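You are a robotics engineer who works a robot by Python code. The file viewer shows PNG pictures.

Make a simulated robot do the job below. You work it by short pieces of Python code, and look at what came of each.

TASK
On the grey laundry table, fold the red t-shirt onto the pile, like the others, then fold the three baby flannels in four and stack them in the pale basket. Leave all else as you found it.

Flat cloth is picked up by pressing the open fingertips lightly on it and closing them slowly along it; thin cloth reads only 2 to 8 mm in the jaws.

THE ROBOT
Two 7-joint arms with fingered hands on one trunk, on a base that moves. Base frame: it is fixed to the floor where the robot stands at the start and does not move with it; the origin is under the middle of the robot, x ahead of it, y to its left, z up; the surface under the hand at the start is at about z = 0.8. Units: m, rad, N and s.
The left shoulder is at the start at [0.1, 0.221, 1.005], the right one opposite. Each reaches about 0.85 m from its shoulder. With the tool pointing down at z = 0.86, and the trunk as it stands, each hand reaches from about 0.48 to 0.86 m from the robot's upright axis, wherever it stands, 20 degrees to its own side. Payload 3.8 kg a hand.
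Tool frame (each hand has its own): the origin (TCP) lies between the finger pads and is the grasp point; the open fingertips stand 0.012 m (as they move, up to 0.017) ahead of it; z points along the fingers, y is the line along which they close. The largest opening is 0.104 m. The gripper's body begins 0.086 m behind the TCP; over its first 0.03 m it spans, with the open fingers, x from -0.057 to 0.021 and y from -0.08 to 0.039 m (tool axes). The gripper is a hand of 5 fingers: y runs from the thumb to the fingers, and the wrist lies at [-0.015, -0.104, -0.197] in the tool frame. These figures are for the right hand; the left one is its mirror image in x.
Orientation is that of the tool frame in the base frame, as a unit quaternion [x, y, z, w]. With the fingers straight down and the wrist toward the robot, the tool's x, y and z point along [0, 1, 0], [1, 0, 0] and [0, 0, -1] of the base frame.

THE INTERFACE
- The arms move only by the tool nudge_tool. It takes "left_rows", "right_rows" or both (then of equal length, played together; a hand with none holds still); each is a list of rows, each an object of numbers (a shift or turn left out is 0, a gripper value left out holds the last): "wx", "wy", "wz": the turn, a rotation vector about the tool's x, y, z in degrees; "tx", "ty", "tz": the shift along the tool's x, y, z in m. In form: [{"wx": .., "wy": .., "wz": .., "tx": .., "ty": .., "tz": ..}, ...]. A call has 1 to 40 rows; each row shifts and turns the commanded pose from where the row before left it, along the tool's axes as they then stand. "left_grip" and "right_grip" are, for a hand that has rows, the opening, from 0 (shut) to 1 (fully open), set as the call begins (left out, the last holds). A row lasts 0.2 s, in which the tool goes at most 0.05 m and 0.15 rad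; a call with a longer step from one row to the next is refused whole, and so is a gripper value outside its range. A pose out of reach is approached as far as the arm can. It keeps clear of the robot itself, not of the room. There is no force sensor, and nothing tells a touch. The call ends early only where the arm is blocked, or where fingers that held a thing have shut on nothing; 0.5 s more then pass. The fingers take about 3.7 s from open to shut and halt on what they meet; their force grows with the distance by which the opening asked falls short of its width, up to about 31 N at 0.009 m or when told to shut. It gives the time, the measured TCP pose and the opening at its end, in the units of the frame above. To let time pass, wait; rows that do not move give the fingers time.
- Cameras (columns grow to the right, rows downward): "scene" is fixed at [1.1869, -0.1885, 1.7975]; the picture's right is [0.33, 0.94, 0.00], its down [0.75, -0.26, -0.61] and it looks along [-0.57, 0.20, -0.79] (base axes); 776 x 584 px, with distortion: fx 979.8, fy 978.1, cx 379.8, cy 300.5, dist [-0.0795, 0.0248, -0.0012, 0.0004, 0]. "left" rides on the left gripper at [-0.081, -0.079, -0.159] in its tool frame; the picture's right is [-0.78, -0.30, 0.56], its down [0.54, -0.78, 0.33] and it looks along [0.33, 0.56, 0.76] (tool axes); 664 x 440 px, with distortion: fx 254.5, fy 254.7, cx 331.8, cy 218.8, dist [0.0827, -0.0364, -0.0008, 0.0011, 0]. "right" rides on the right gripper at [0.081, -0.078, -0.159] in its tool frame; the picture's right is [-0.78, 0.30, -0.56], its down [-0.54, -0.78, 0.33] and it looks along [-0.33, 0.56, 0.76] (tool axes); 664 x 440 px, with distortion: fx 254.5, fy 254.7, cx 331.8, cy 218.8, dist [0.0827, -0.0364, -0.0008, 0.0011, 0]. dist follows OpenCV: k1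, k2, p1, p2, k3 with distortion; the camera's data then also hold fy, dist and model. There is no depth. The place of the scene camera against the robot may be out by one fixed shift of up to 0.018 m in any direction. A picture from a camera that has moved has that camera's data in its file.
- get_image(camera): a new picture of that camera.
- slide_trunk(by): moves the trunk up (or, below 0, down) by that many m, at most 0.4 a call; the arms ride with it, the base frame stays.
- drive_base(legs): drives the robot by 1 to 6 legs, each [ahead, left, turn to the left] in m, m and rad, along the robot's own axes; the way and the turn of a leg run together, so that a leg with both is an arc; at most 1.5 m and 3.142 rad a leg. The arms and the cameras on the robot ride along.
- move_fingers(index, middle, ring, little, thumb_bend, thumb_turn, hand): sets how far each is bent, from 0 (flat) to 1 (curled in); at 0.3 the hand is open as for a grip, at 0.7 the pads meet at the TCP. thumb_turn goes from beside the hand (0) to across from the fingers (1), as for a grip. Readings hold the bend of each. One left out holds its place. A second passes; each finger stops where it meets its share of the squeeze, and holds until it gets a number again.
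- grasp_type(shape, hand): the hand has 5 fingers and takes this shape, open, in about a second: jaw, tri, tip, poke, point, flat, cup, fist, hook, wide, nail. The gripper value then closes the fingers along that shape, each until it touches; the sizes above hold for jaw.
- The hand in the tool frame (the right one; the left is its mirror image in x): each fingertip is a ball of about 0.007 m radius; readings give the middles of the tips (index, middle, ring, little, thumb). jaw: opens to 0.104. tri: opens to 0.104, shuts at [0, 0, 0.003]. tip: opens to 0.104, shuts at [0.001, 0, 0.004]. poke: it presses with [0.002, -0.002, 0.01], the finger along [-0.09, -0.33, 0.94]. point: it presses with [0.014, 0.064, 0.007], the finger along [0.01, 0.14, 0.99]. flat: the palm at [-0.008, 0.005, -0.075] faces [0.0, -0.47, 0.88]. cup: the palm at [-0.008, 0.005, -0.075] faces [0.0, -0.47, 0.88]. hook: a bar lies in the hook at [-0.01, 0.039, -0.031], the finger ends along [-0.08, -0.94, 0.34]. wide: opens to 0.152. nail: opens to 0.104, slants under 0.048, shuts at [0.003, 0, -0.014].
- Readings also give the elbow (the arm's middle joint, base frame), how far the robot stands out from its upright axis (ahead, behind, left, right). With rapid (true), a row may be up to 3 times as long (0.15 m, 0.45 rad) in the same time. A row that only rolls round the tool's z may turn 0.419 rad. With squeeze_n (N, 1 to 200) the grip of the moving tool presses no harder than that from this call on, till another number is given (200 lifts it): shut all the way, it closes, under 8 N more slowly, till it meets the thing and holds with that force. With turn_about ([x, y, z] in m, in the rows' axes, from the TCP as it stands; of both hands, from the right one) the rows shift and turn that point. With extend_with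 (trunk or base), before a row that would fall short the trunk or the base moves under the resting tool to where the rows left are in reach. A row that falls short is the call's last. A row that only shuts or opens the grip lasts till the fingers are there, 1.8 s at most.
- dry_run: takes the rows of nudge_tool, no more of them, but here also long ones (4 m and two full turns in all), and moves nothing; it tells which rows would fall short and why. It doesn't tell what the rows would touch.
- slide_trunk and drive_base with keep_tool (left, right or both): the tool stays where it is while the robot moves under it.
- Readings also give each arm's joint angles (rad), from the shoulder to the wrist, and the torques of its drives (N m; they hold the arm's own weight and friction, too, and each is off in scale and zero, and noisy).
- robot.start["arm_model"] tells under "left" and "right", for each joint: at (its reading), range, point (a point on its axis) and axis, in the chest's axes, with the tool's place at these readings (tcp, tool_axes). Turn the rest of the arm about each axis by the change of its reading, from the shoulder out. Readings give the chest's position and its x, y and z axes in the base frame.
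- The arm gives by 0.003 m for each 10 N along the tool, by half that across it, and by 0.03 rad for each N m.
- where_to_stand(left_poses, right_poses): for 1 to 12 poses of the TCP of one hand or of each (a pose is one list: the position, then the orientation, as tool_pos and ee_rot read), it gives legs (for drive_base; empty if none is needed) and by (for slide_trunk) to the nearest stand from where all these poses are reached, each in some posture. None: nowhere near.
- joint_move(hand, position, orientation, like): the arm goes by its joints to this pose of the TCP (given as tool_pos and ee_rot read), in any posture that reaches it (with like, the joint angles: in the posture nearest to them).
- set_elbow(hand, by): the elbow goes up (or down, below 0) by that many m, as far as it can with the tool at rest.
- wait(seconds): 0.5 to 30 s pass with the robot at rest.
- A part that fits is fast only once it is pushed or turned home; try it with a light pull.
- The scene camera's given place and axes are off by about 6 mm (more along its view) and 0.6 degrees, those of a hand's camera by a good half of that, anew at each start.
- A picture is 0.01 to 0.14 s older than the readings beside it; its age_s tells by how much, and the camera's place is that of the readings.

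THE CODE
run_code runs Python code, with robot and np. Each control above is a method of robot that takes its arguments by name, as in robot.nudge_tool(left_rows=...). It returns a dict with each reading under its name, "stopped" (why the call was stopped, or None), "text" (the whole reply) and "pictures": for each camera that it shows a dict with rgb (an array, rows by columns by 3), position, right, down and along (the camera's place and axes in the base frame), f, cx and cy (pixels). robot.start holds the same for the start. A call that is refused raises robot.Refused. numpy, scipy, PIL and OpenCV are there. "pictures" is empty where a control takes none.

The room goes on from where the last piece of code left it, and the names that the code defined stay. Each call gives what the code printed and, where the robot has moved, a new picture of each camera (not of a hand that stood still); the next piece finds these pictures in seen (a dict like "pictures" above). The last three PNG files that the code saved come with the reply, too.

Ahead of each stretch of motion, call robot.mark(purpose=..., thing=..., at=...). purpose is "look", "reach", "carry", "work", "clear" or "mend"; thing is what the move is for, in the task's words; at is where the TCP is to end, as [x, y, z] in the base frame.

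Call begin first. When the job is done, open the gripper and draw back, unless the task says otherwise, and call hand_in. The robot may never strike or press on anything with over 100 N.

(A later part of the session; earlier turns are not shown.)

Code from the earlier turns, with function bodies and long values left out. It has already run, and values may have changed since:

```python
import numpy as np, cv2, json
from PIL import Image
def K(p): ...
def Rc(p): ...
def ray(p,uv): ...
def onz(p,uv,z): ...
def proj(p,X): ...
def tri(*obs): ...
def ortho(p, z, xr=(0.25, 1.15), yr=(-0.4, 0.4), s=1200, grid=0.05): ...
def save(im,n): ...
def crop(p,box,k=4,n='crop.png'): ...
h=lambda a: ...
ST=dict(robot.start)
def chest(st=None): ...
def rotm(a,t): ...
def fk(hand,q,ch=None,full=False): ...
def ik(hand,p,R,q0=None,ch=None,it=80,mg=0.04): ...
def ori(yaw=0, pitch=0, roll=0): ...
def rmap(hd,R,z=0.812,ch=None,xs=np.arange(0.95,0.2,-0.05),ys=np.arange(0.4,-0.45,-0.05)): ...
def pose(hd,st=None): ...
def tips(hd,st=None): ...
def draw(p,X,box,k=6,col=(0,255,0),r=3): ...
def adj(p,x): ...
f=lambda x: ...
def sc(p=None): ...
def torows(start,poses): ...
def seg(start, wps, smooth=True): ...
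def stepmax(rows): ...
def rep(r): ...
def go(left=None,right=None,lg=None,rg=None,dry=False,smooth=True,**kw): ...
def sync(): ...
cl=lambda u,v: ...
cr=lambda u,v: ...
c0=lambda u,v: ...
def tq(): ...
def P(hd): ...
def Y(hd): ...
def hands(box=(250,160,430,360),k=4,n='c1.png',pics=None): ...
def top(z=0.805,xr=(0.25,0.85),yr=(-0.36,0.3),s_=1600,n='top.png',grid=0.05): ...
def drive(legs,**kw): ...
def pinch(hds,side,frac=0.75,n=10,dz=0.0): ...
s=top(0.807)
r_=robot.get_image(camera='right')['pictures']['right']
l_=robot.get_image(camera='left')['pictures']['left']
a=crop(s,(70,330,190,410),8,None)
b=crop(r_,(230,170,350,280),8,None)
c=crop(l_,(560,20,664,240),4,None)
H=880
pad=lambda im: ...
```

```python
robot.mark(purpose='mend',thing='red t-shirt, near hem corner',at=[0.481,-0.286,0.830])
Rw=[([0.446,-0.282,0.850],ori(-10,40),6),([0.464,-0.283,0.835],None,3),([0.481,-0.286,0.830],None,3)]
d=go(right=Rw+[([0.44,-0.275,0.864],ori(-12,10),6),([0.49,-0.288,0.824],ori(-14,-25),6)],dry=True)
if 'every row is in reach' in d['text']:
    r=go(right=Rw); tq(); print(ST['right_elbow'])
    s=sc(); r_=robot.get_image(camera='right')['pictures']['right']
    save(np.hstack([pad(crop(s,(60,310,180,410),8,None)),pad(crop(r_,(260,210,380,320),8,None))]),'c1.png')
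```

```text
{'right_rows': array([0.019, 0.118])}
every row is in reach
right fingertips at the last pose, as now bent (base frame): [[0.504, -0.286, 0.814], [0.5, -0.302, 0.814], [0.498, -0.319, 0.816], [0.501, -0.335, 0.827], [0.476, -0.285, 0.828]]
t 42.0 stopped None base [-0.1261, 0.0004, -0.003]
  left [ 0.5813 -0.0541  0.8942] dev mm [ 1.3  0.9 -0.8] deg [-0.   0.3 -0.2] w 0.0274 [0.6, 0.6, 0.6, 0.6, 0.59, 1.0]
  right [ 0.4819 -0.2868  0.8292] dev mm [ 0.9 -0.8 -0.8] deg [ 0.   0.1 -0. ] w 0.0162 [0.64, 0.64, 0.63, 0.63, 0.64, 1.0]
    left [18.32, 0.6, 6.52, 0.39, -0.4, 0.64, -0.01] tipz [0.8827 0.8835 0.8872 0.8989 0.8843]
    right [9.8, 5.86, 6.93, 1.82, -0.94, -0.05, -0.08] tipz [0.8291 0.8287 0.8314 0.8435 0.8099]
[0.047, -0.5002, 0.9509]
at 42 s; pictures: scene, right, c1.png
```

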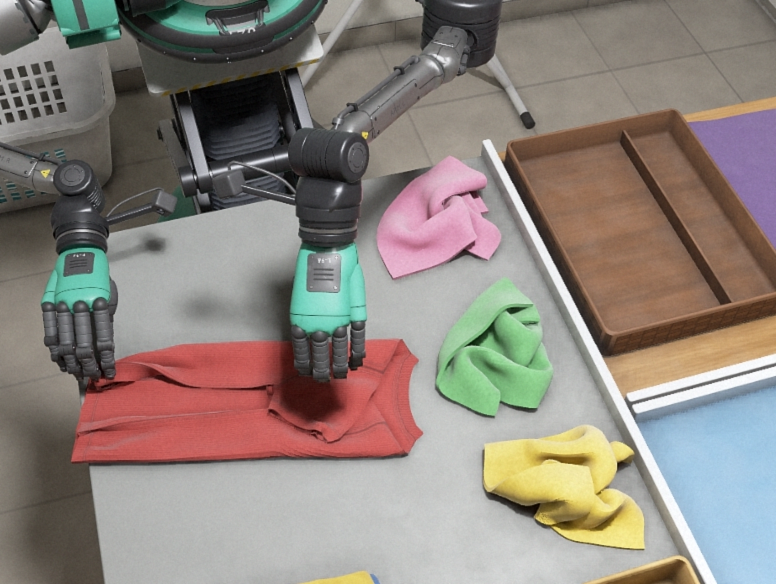

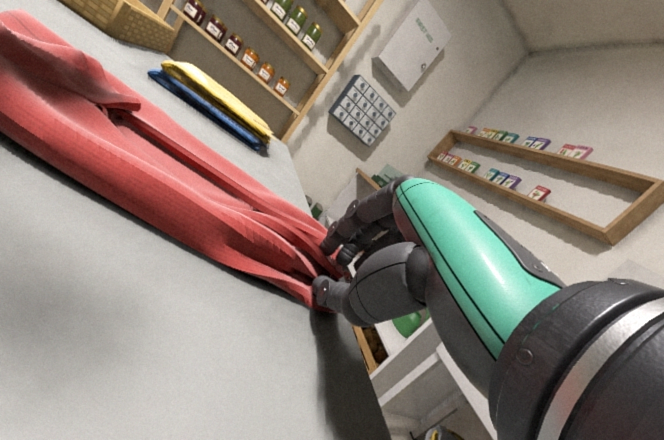

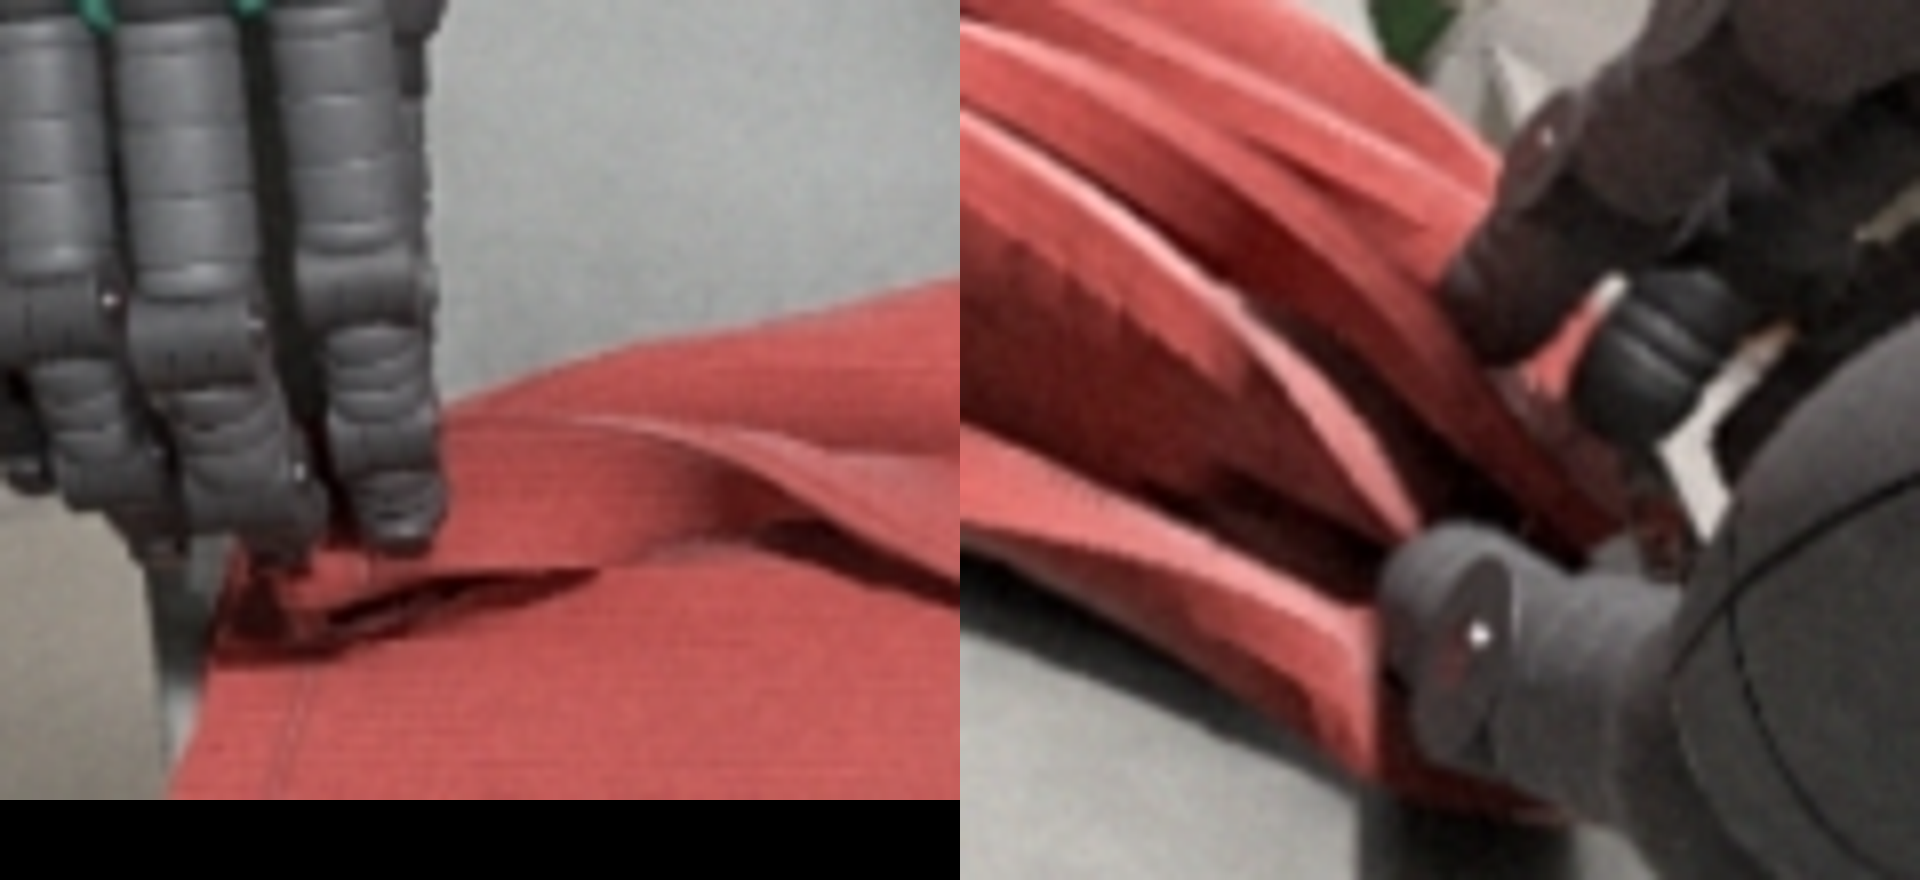

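```python
r=go(right=[([0.486,-0.287,0.8295],None,2),([0.486,-0.287,0.8295],None,3)],rg=0,smooth=False)
r_=robot.get_image(camera='right')['pictures']['right']; a=crop(r_,(260,210,380,320),8,None)
r=go(right=[([0.468,-0.282,0.846],ori(-11,30),3),([0.448,-0.277,0.858],ori(-12,15),4)])
s=sc(); r_=robot.get_image(camera='right')['pictures']['right']
save(np.hstack([a,crop(r_,(220,190,380,300+26),8,None)[:880]]),'c1.png'); crop(s,(40,280,280,480),6,'c2.png');
```

```text
t 43.5 stopped None base [-0.1261, 0.0004, -0.003]
  left [ 0.5812 -0.0541  0.8942] dev mm [ 1.2  0.9 -0.8] deg [-0.   0.3 -0.2] w 0.0274 [0.6, 0.6, 0.6, 0.6, 0.59, 1.0]
  right [ 0.4871 -0.2873  0.8293] dev mm [ 1.1 -0.3 -0.2] deg [ 0.   0.1 -0. ] w 0.0 [0.7, 0.71, 0.72, 0.72, 0.7, 1.0]
t 45.5 stopped None base [-0.1261, 0.0004, -0.003]
  left [ 0.5812 -0.0542  0.8942] dev mm [ 1.2  0.8 -0.8] deg [-0.   0.3 -0.2] w 0.0274 [0.6, 0.6, 0.6, 0.6, 0.59, 1.0]
  right [ 0.4494 -0.2778  0.8576] dev mm [ 1.4 -0.8 -0.4] deg [-0.  -0.1  0.2] w 0.0 [0.68, 0.71, 0.72, 0.72, 0.7, 1.0]
at 46 s; pictures: scene, right, c2.png
```

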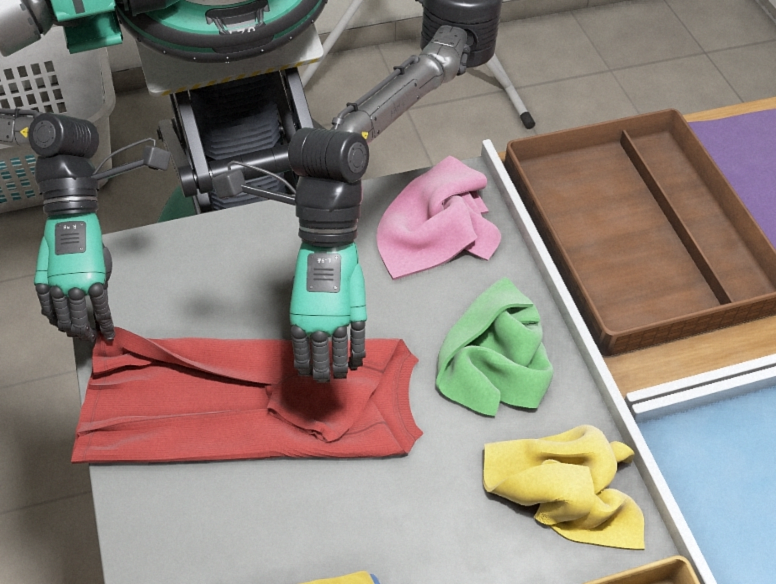

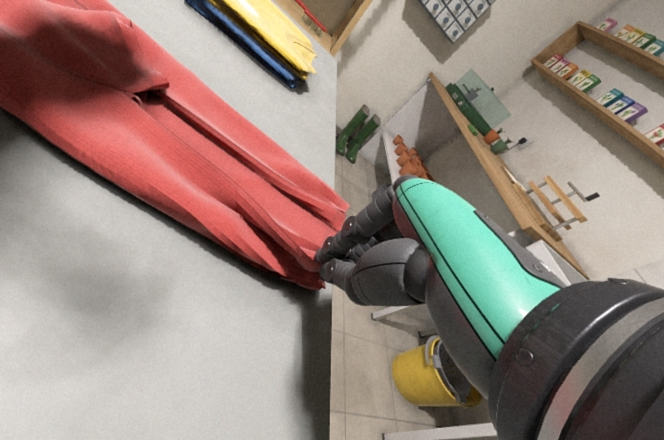

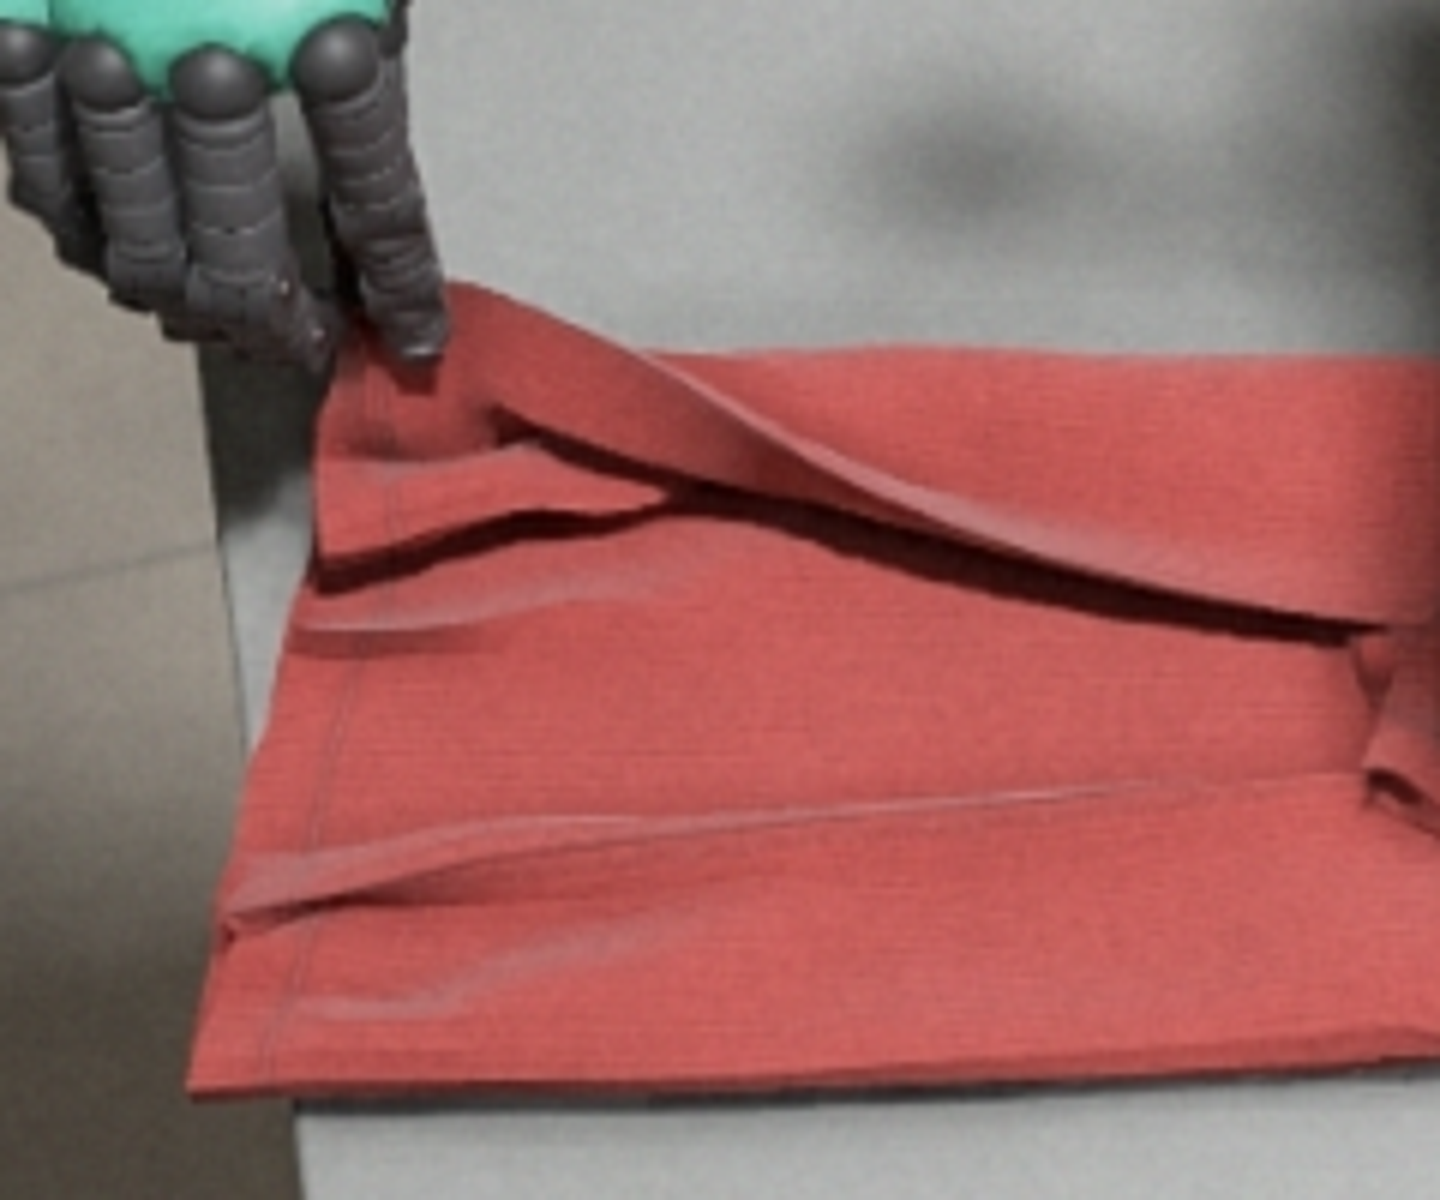

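```python
r=go(right=[([0.425,-0.273,0.868],ori(-13,18),3),([0.402,-0.268,0.866],ori(-13,22),3)])
s=sc(); r_=robot.get_image(camera='right')['pictures']['right']
crop(r_,(140,120,400,340),5,'c3.png'); crop(s,(40,280,280,480),6,'c4.png');
```

```text
t 47.2 stopped None base [-0.1261, 0.0004, -0.003]
  left [ 0.581  -0.0541  0.8944] dev mm [ 1.   0.9 -0.6] deg [-0.   0.3 -0.2] w 0.0274 [0.6, 0.6, 0.6, 0.6, 0.59, 1.0]
  right [ 0.4028 -0.2681  0.8658] dev mm [ 0.8 -0.1 -0.2] deg [0.  0.  0.2] w 0.0 [0.68, 0.71, 0.72, 0.72, 0.7, 1.0]
at 48 s; pictures: scene, right, c3.png, c4.png
```

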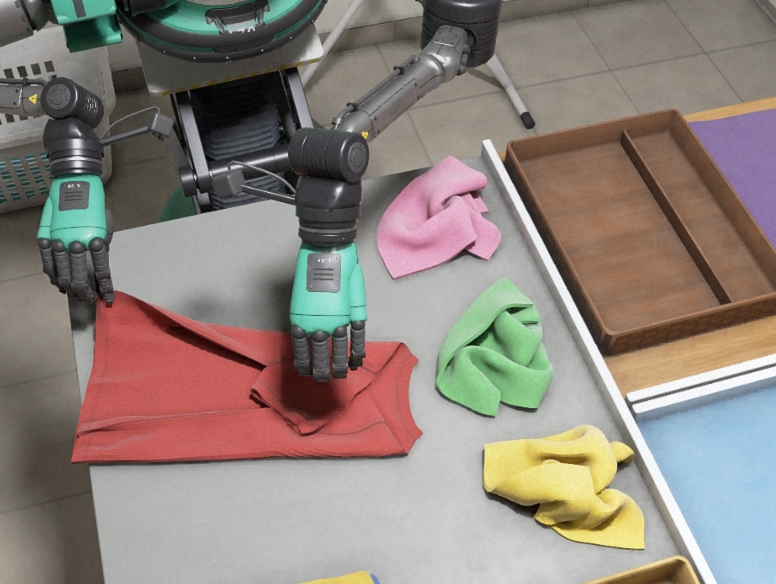

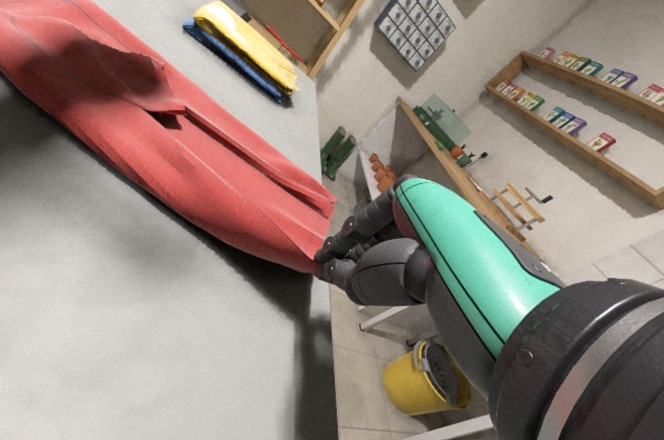

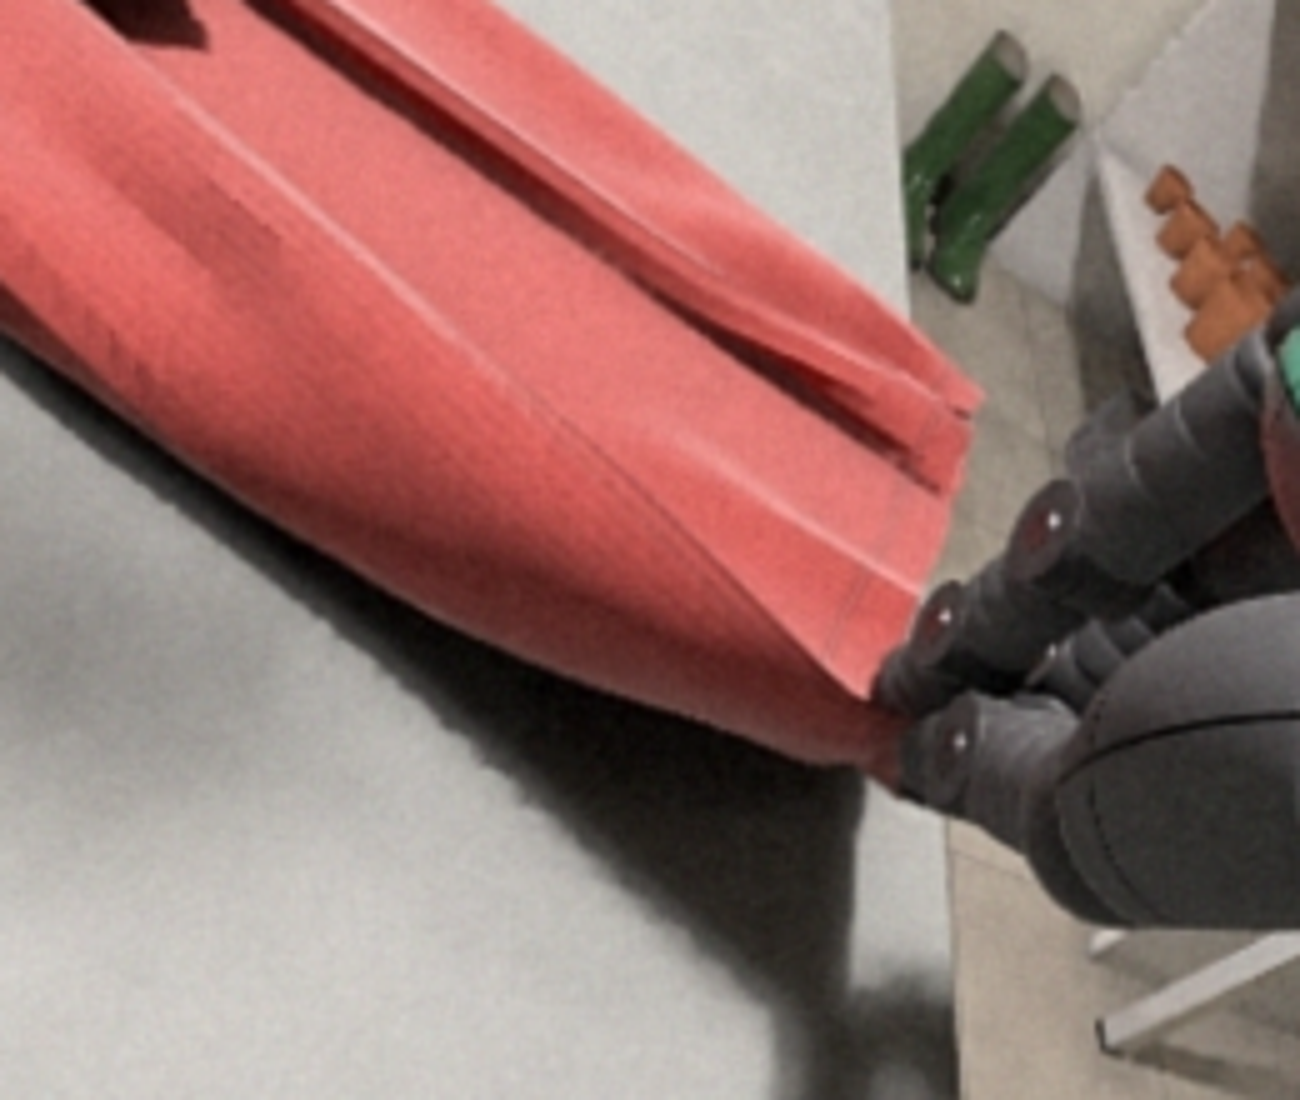

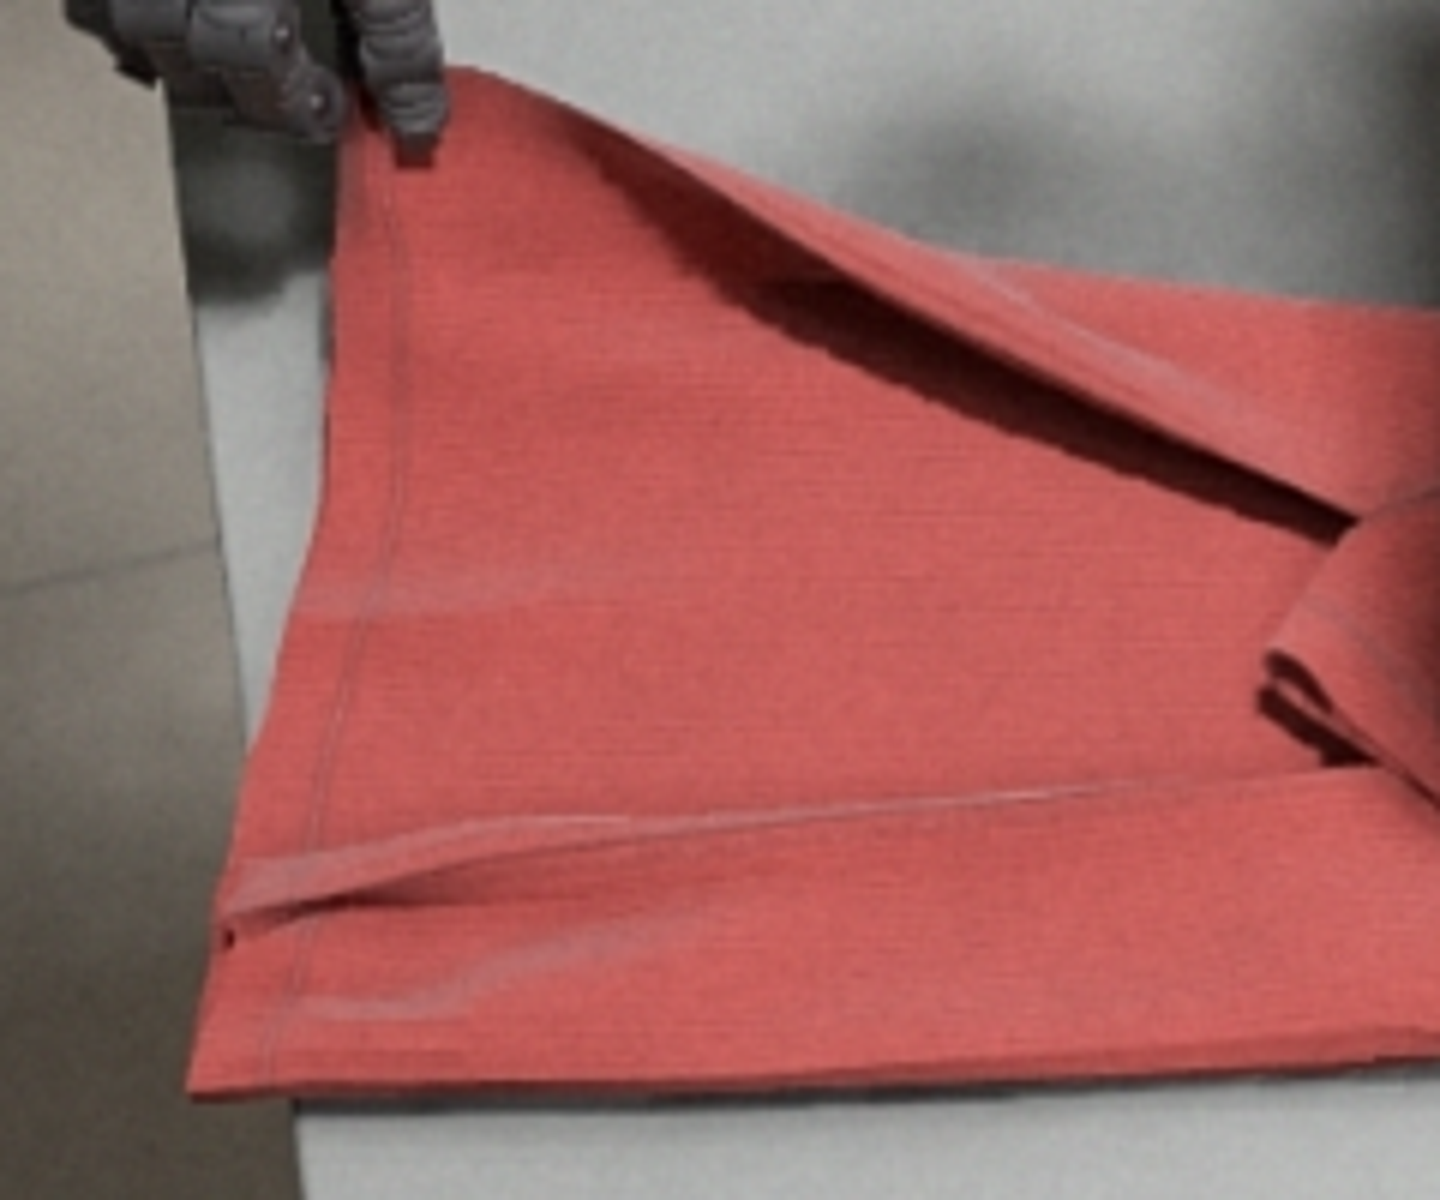

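```python
r=go(right=[([0.412,-0.270,0.850],ori(-13,18),2),([0.438,-0.276,0.852],ori(-14,2),3),([0.467,-0.284,0.843],ori(-14,-15),3),([0.487,-0.289,0.828],ori(-14,-30),3)])
s=top(0.806); r_=robot.get_image(camera='right')['pictures']['right']
crop(r_,(140,120,400,340),5,'c3.png'); crop(s,(40,280,280,480),6,'c4.png');
```

```text
t 50.3 stopped None base [-0.1261, 0.0004, -0.003]
  left [ 0.5813 -0.0541  0.8941] dev mm [ 1.3  0.9 -0.9] deg [-0.   0.3 -0.2] w 0.0274 [0.6, 0.6, 0.6, 0.6, 0.59, 1.0]
  right [ 0.4874 -0.2893  0.8275] dev mm [ 0.4 -0.3 -0.5] deg [ 0.1  0.  -0.1] w 0.0 [0.66, 0.71, 0.72, 0.72, 0.7, 1.0]
at 50 s; pictures: scene, right, top.png, c3.png, c4.png
```

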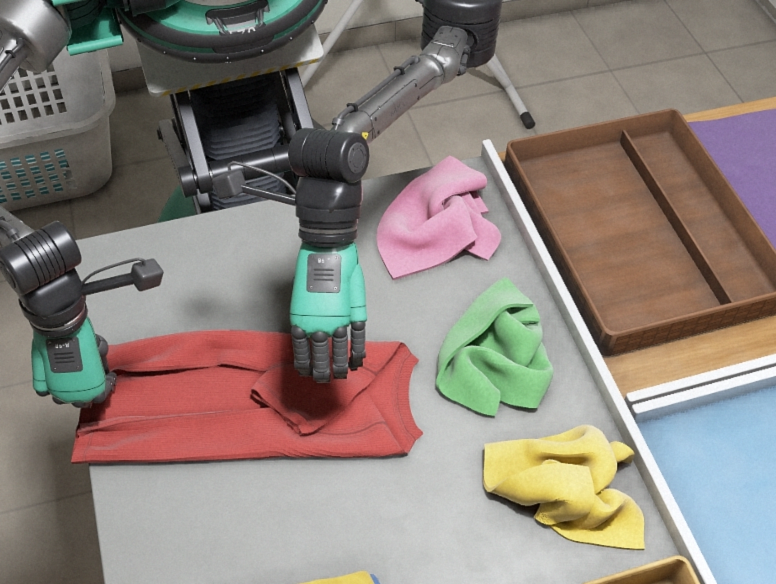

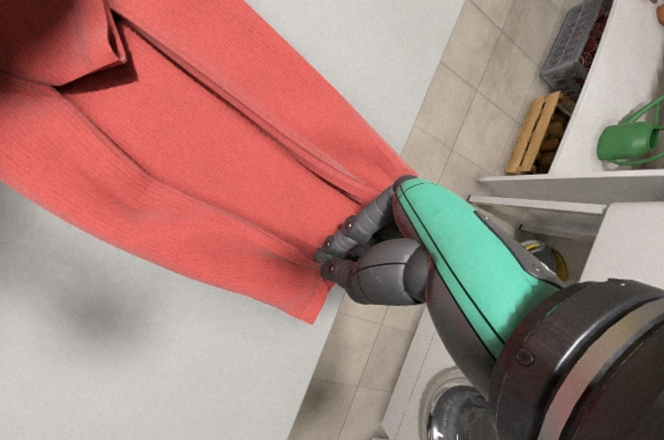

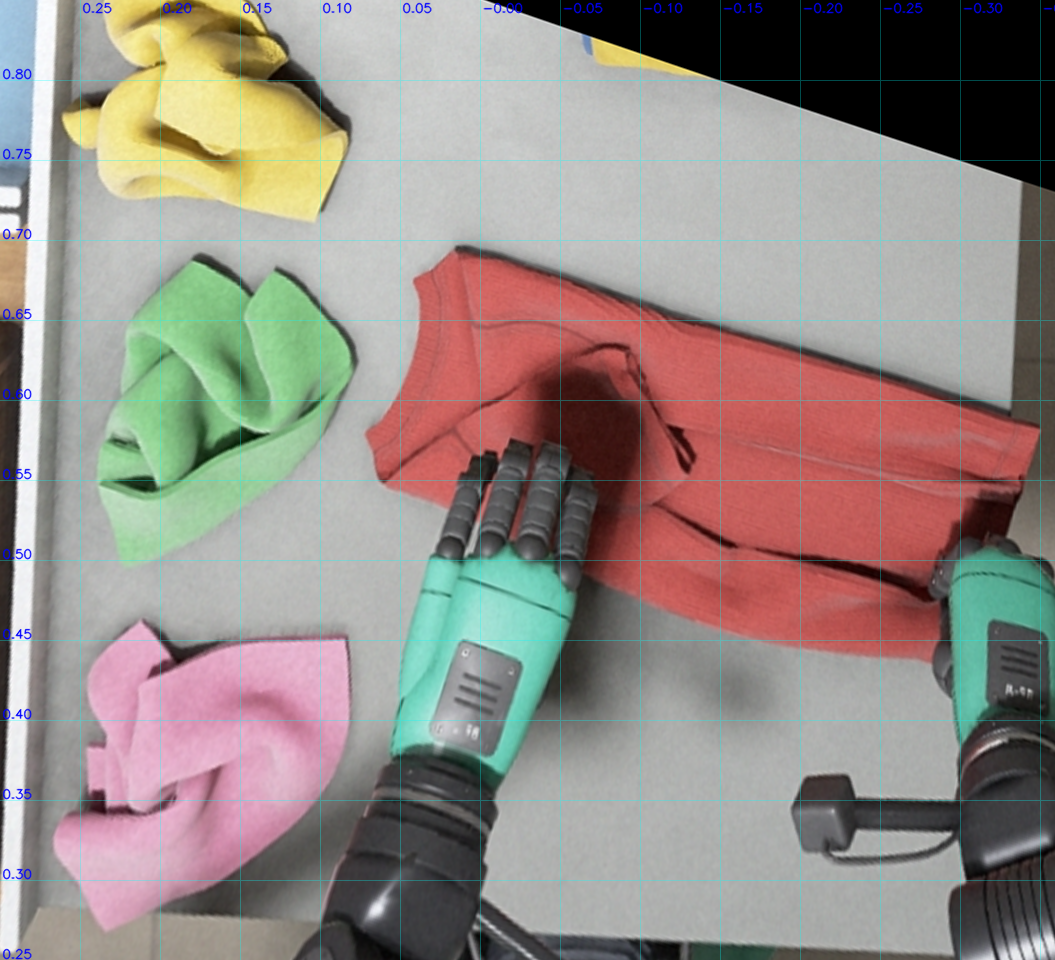

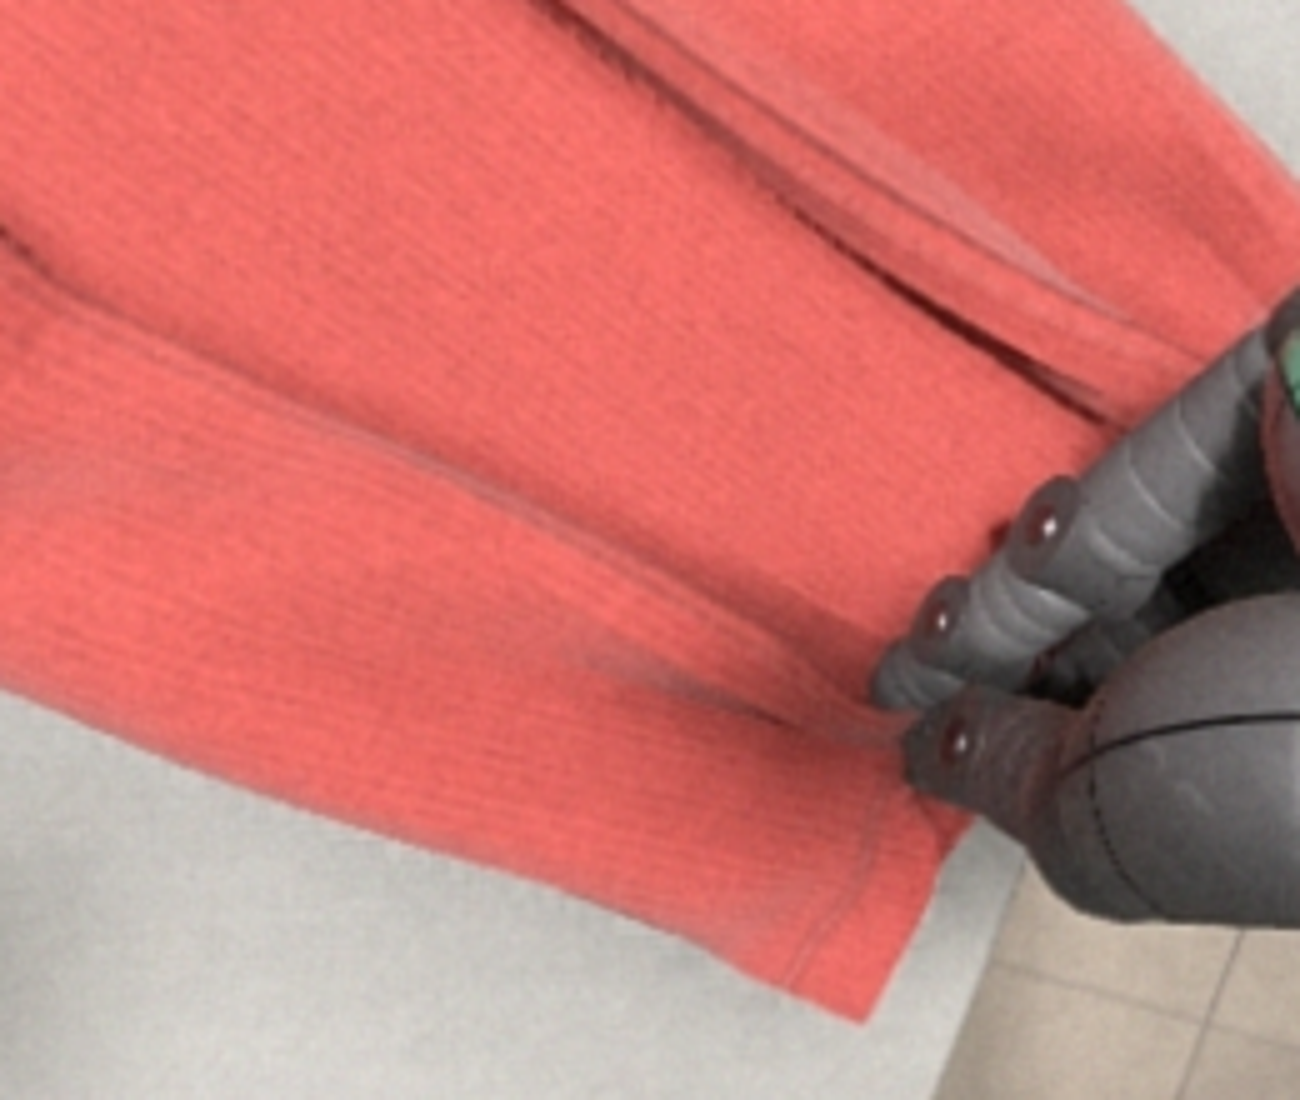

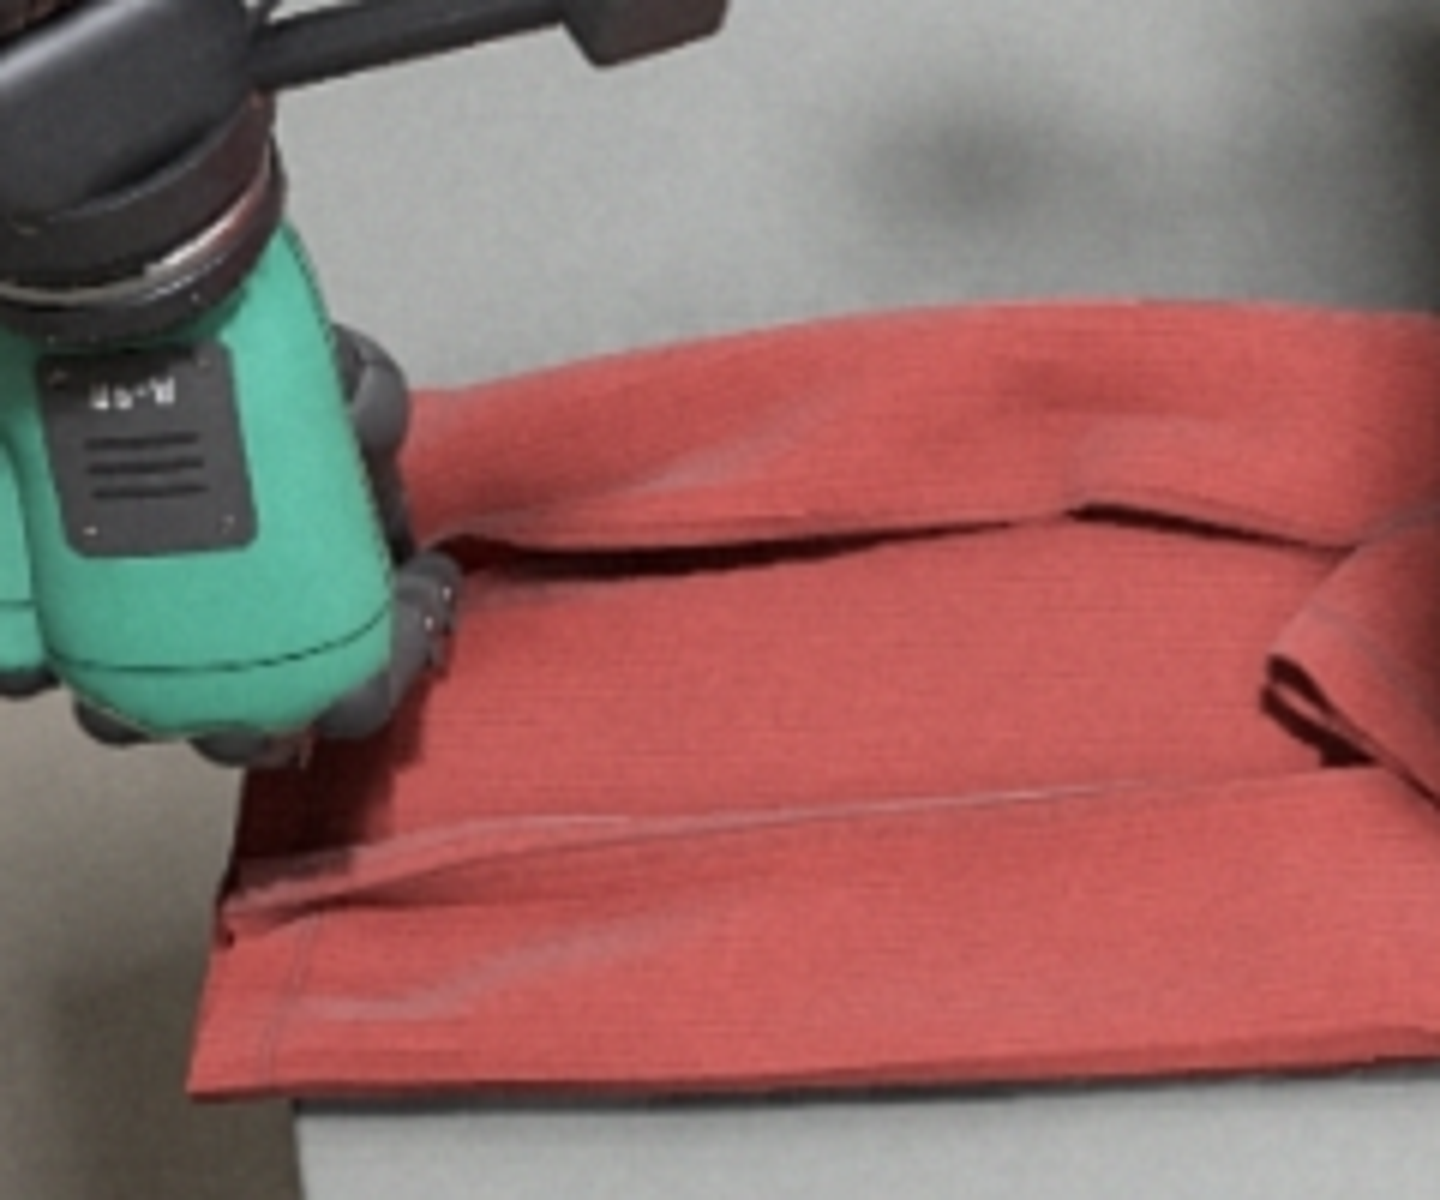

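```python
RA=robot.get_image(camera='right')['pictures']['right']
r=go(right=[([0.494,-0.293,0.826],None,2)])
robot.mark(purpose='clear',thing='red t-shirt',at=[0.45,-0.29,0.96])
r=go(right=[([0.496,-0.293,0.829],None,3),([0.506,-0.295,0.85],ori(-14,-25),3),([0.49,-0.295,0.91],ori(-5,-10),4),([0.45,-0.29,0.96],ori(0,0),4)],
     left=[([0.58,-0.055,0.895],None,3),([0.55,-0.02,0.93],ori(-20),5),([0.46,0.06,0.97],ori(-20),6)],rg=0.2)
s=top(0.806); RB=robot.get_image(camera='right')['pictures']['right']
save(np.hstack([ortho(p,0.0,(-1.0,1.8),(-2.0,0.2),330,0.25) for p in (RA,RB)]),'c3.png')
im=Image.fromarray(RA['rgb']); im.resize((1328,880),Image.BICUBIC).save('c4.png')
print(ST['stands out'])
```

```text
t 51.0 stopped None base [-0.1261, 0.0004, -0.003]
  left [ 0.5812 -0.0541  0.8942] dev mm [ 1.2  0.9 -0.8] deg [-0.   0.3 -0.2] w 0.0274 [0.6, 0.6, 0.6, 0.6, 0.59, 1.0]
  right [ 0.4947 -0.2932  0.8251] dev mm [ 0.7 -0.2 -0.9] deg [ 0.1 -0.1 -0.1] w 0.0 [0.66, 0.71, 0.72, 0.72, 0.7, 1.0]
t 54.9 stopped None base [-0.1262, 0.0004, -0.003]
  left [0.4605 0.0611 0.9705] dev mm [0.5 1.1 0.5] deg [-0.  -0.2 -0.1] w 0.0276 [0.6, 0.6, 0.6, 0.6, 0.59, 1.0]
  right [ 0.4507 -0.2908  0.9596] dev mm [ 0.7 -0.8 -0.4] deg [-0.  -0.   0.1] w 0.0198 [0.61, 0.62, 0.62, 0.62, 0.62, 1.0]
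[0.65, 0.35, 0.45, 0.55]
at 55 s; pictures: scene, right, left, top.png, c3.png, c4.png
```

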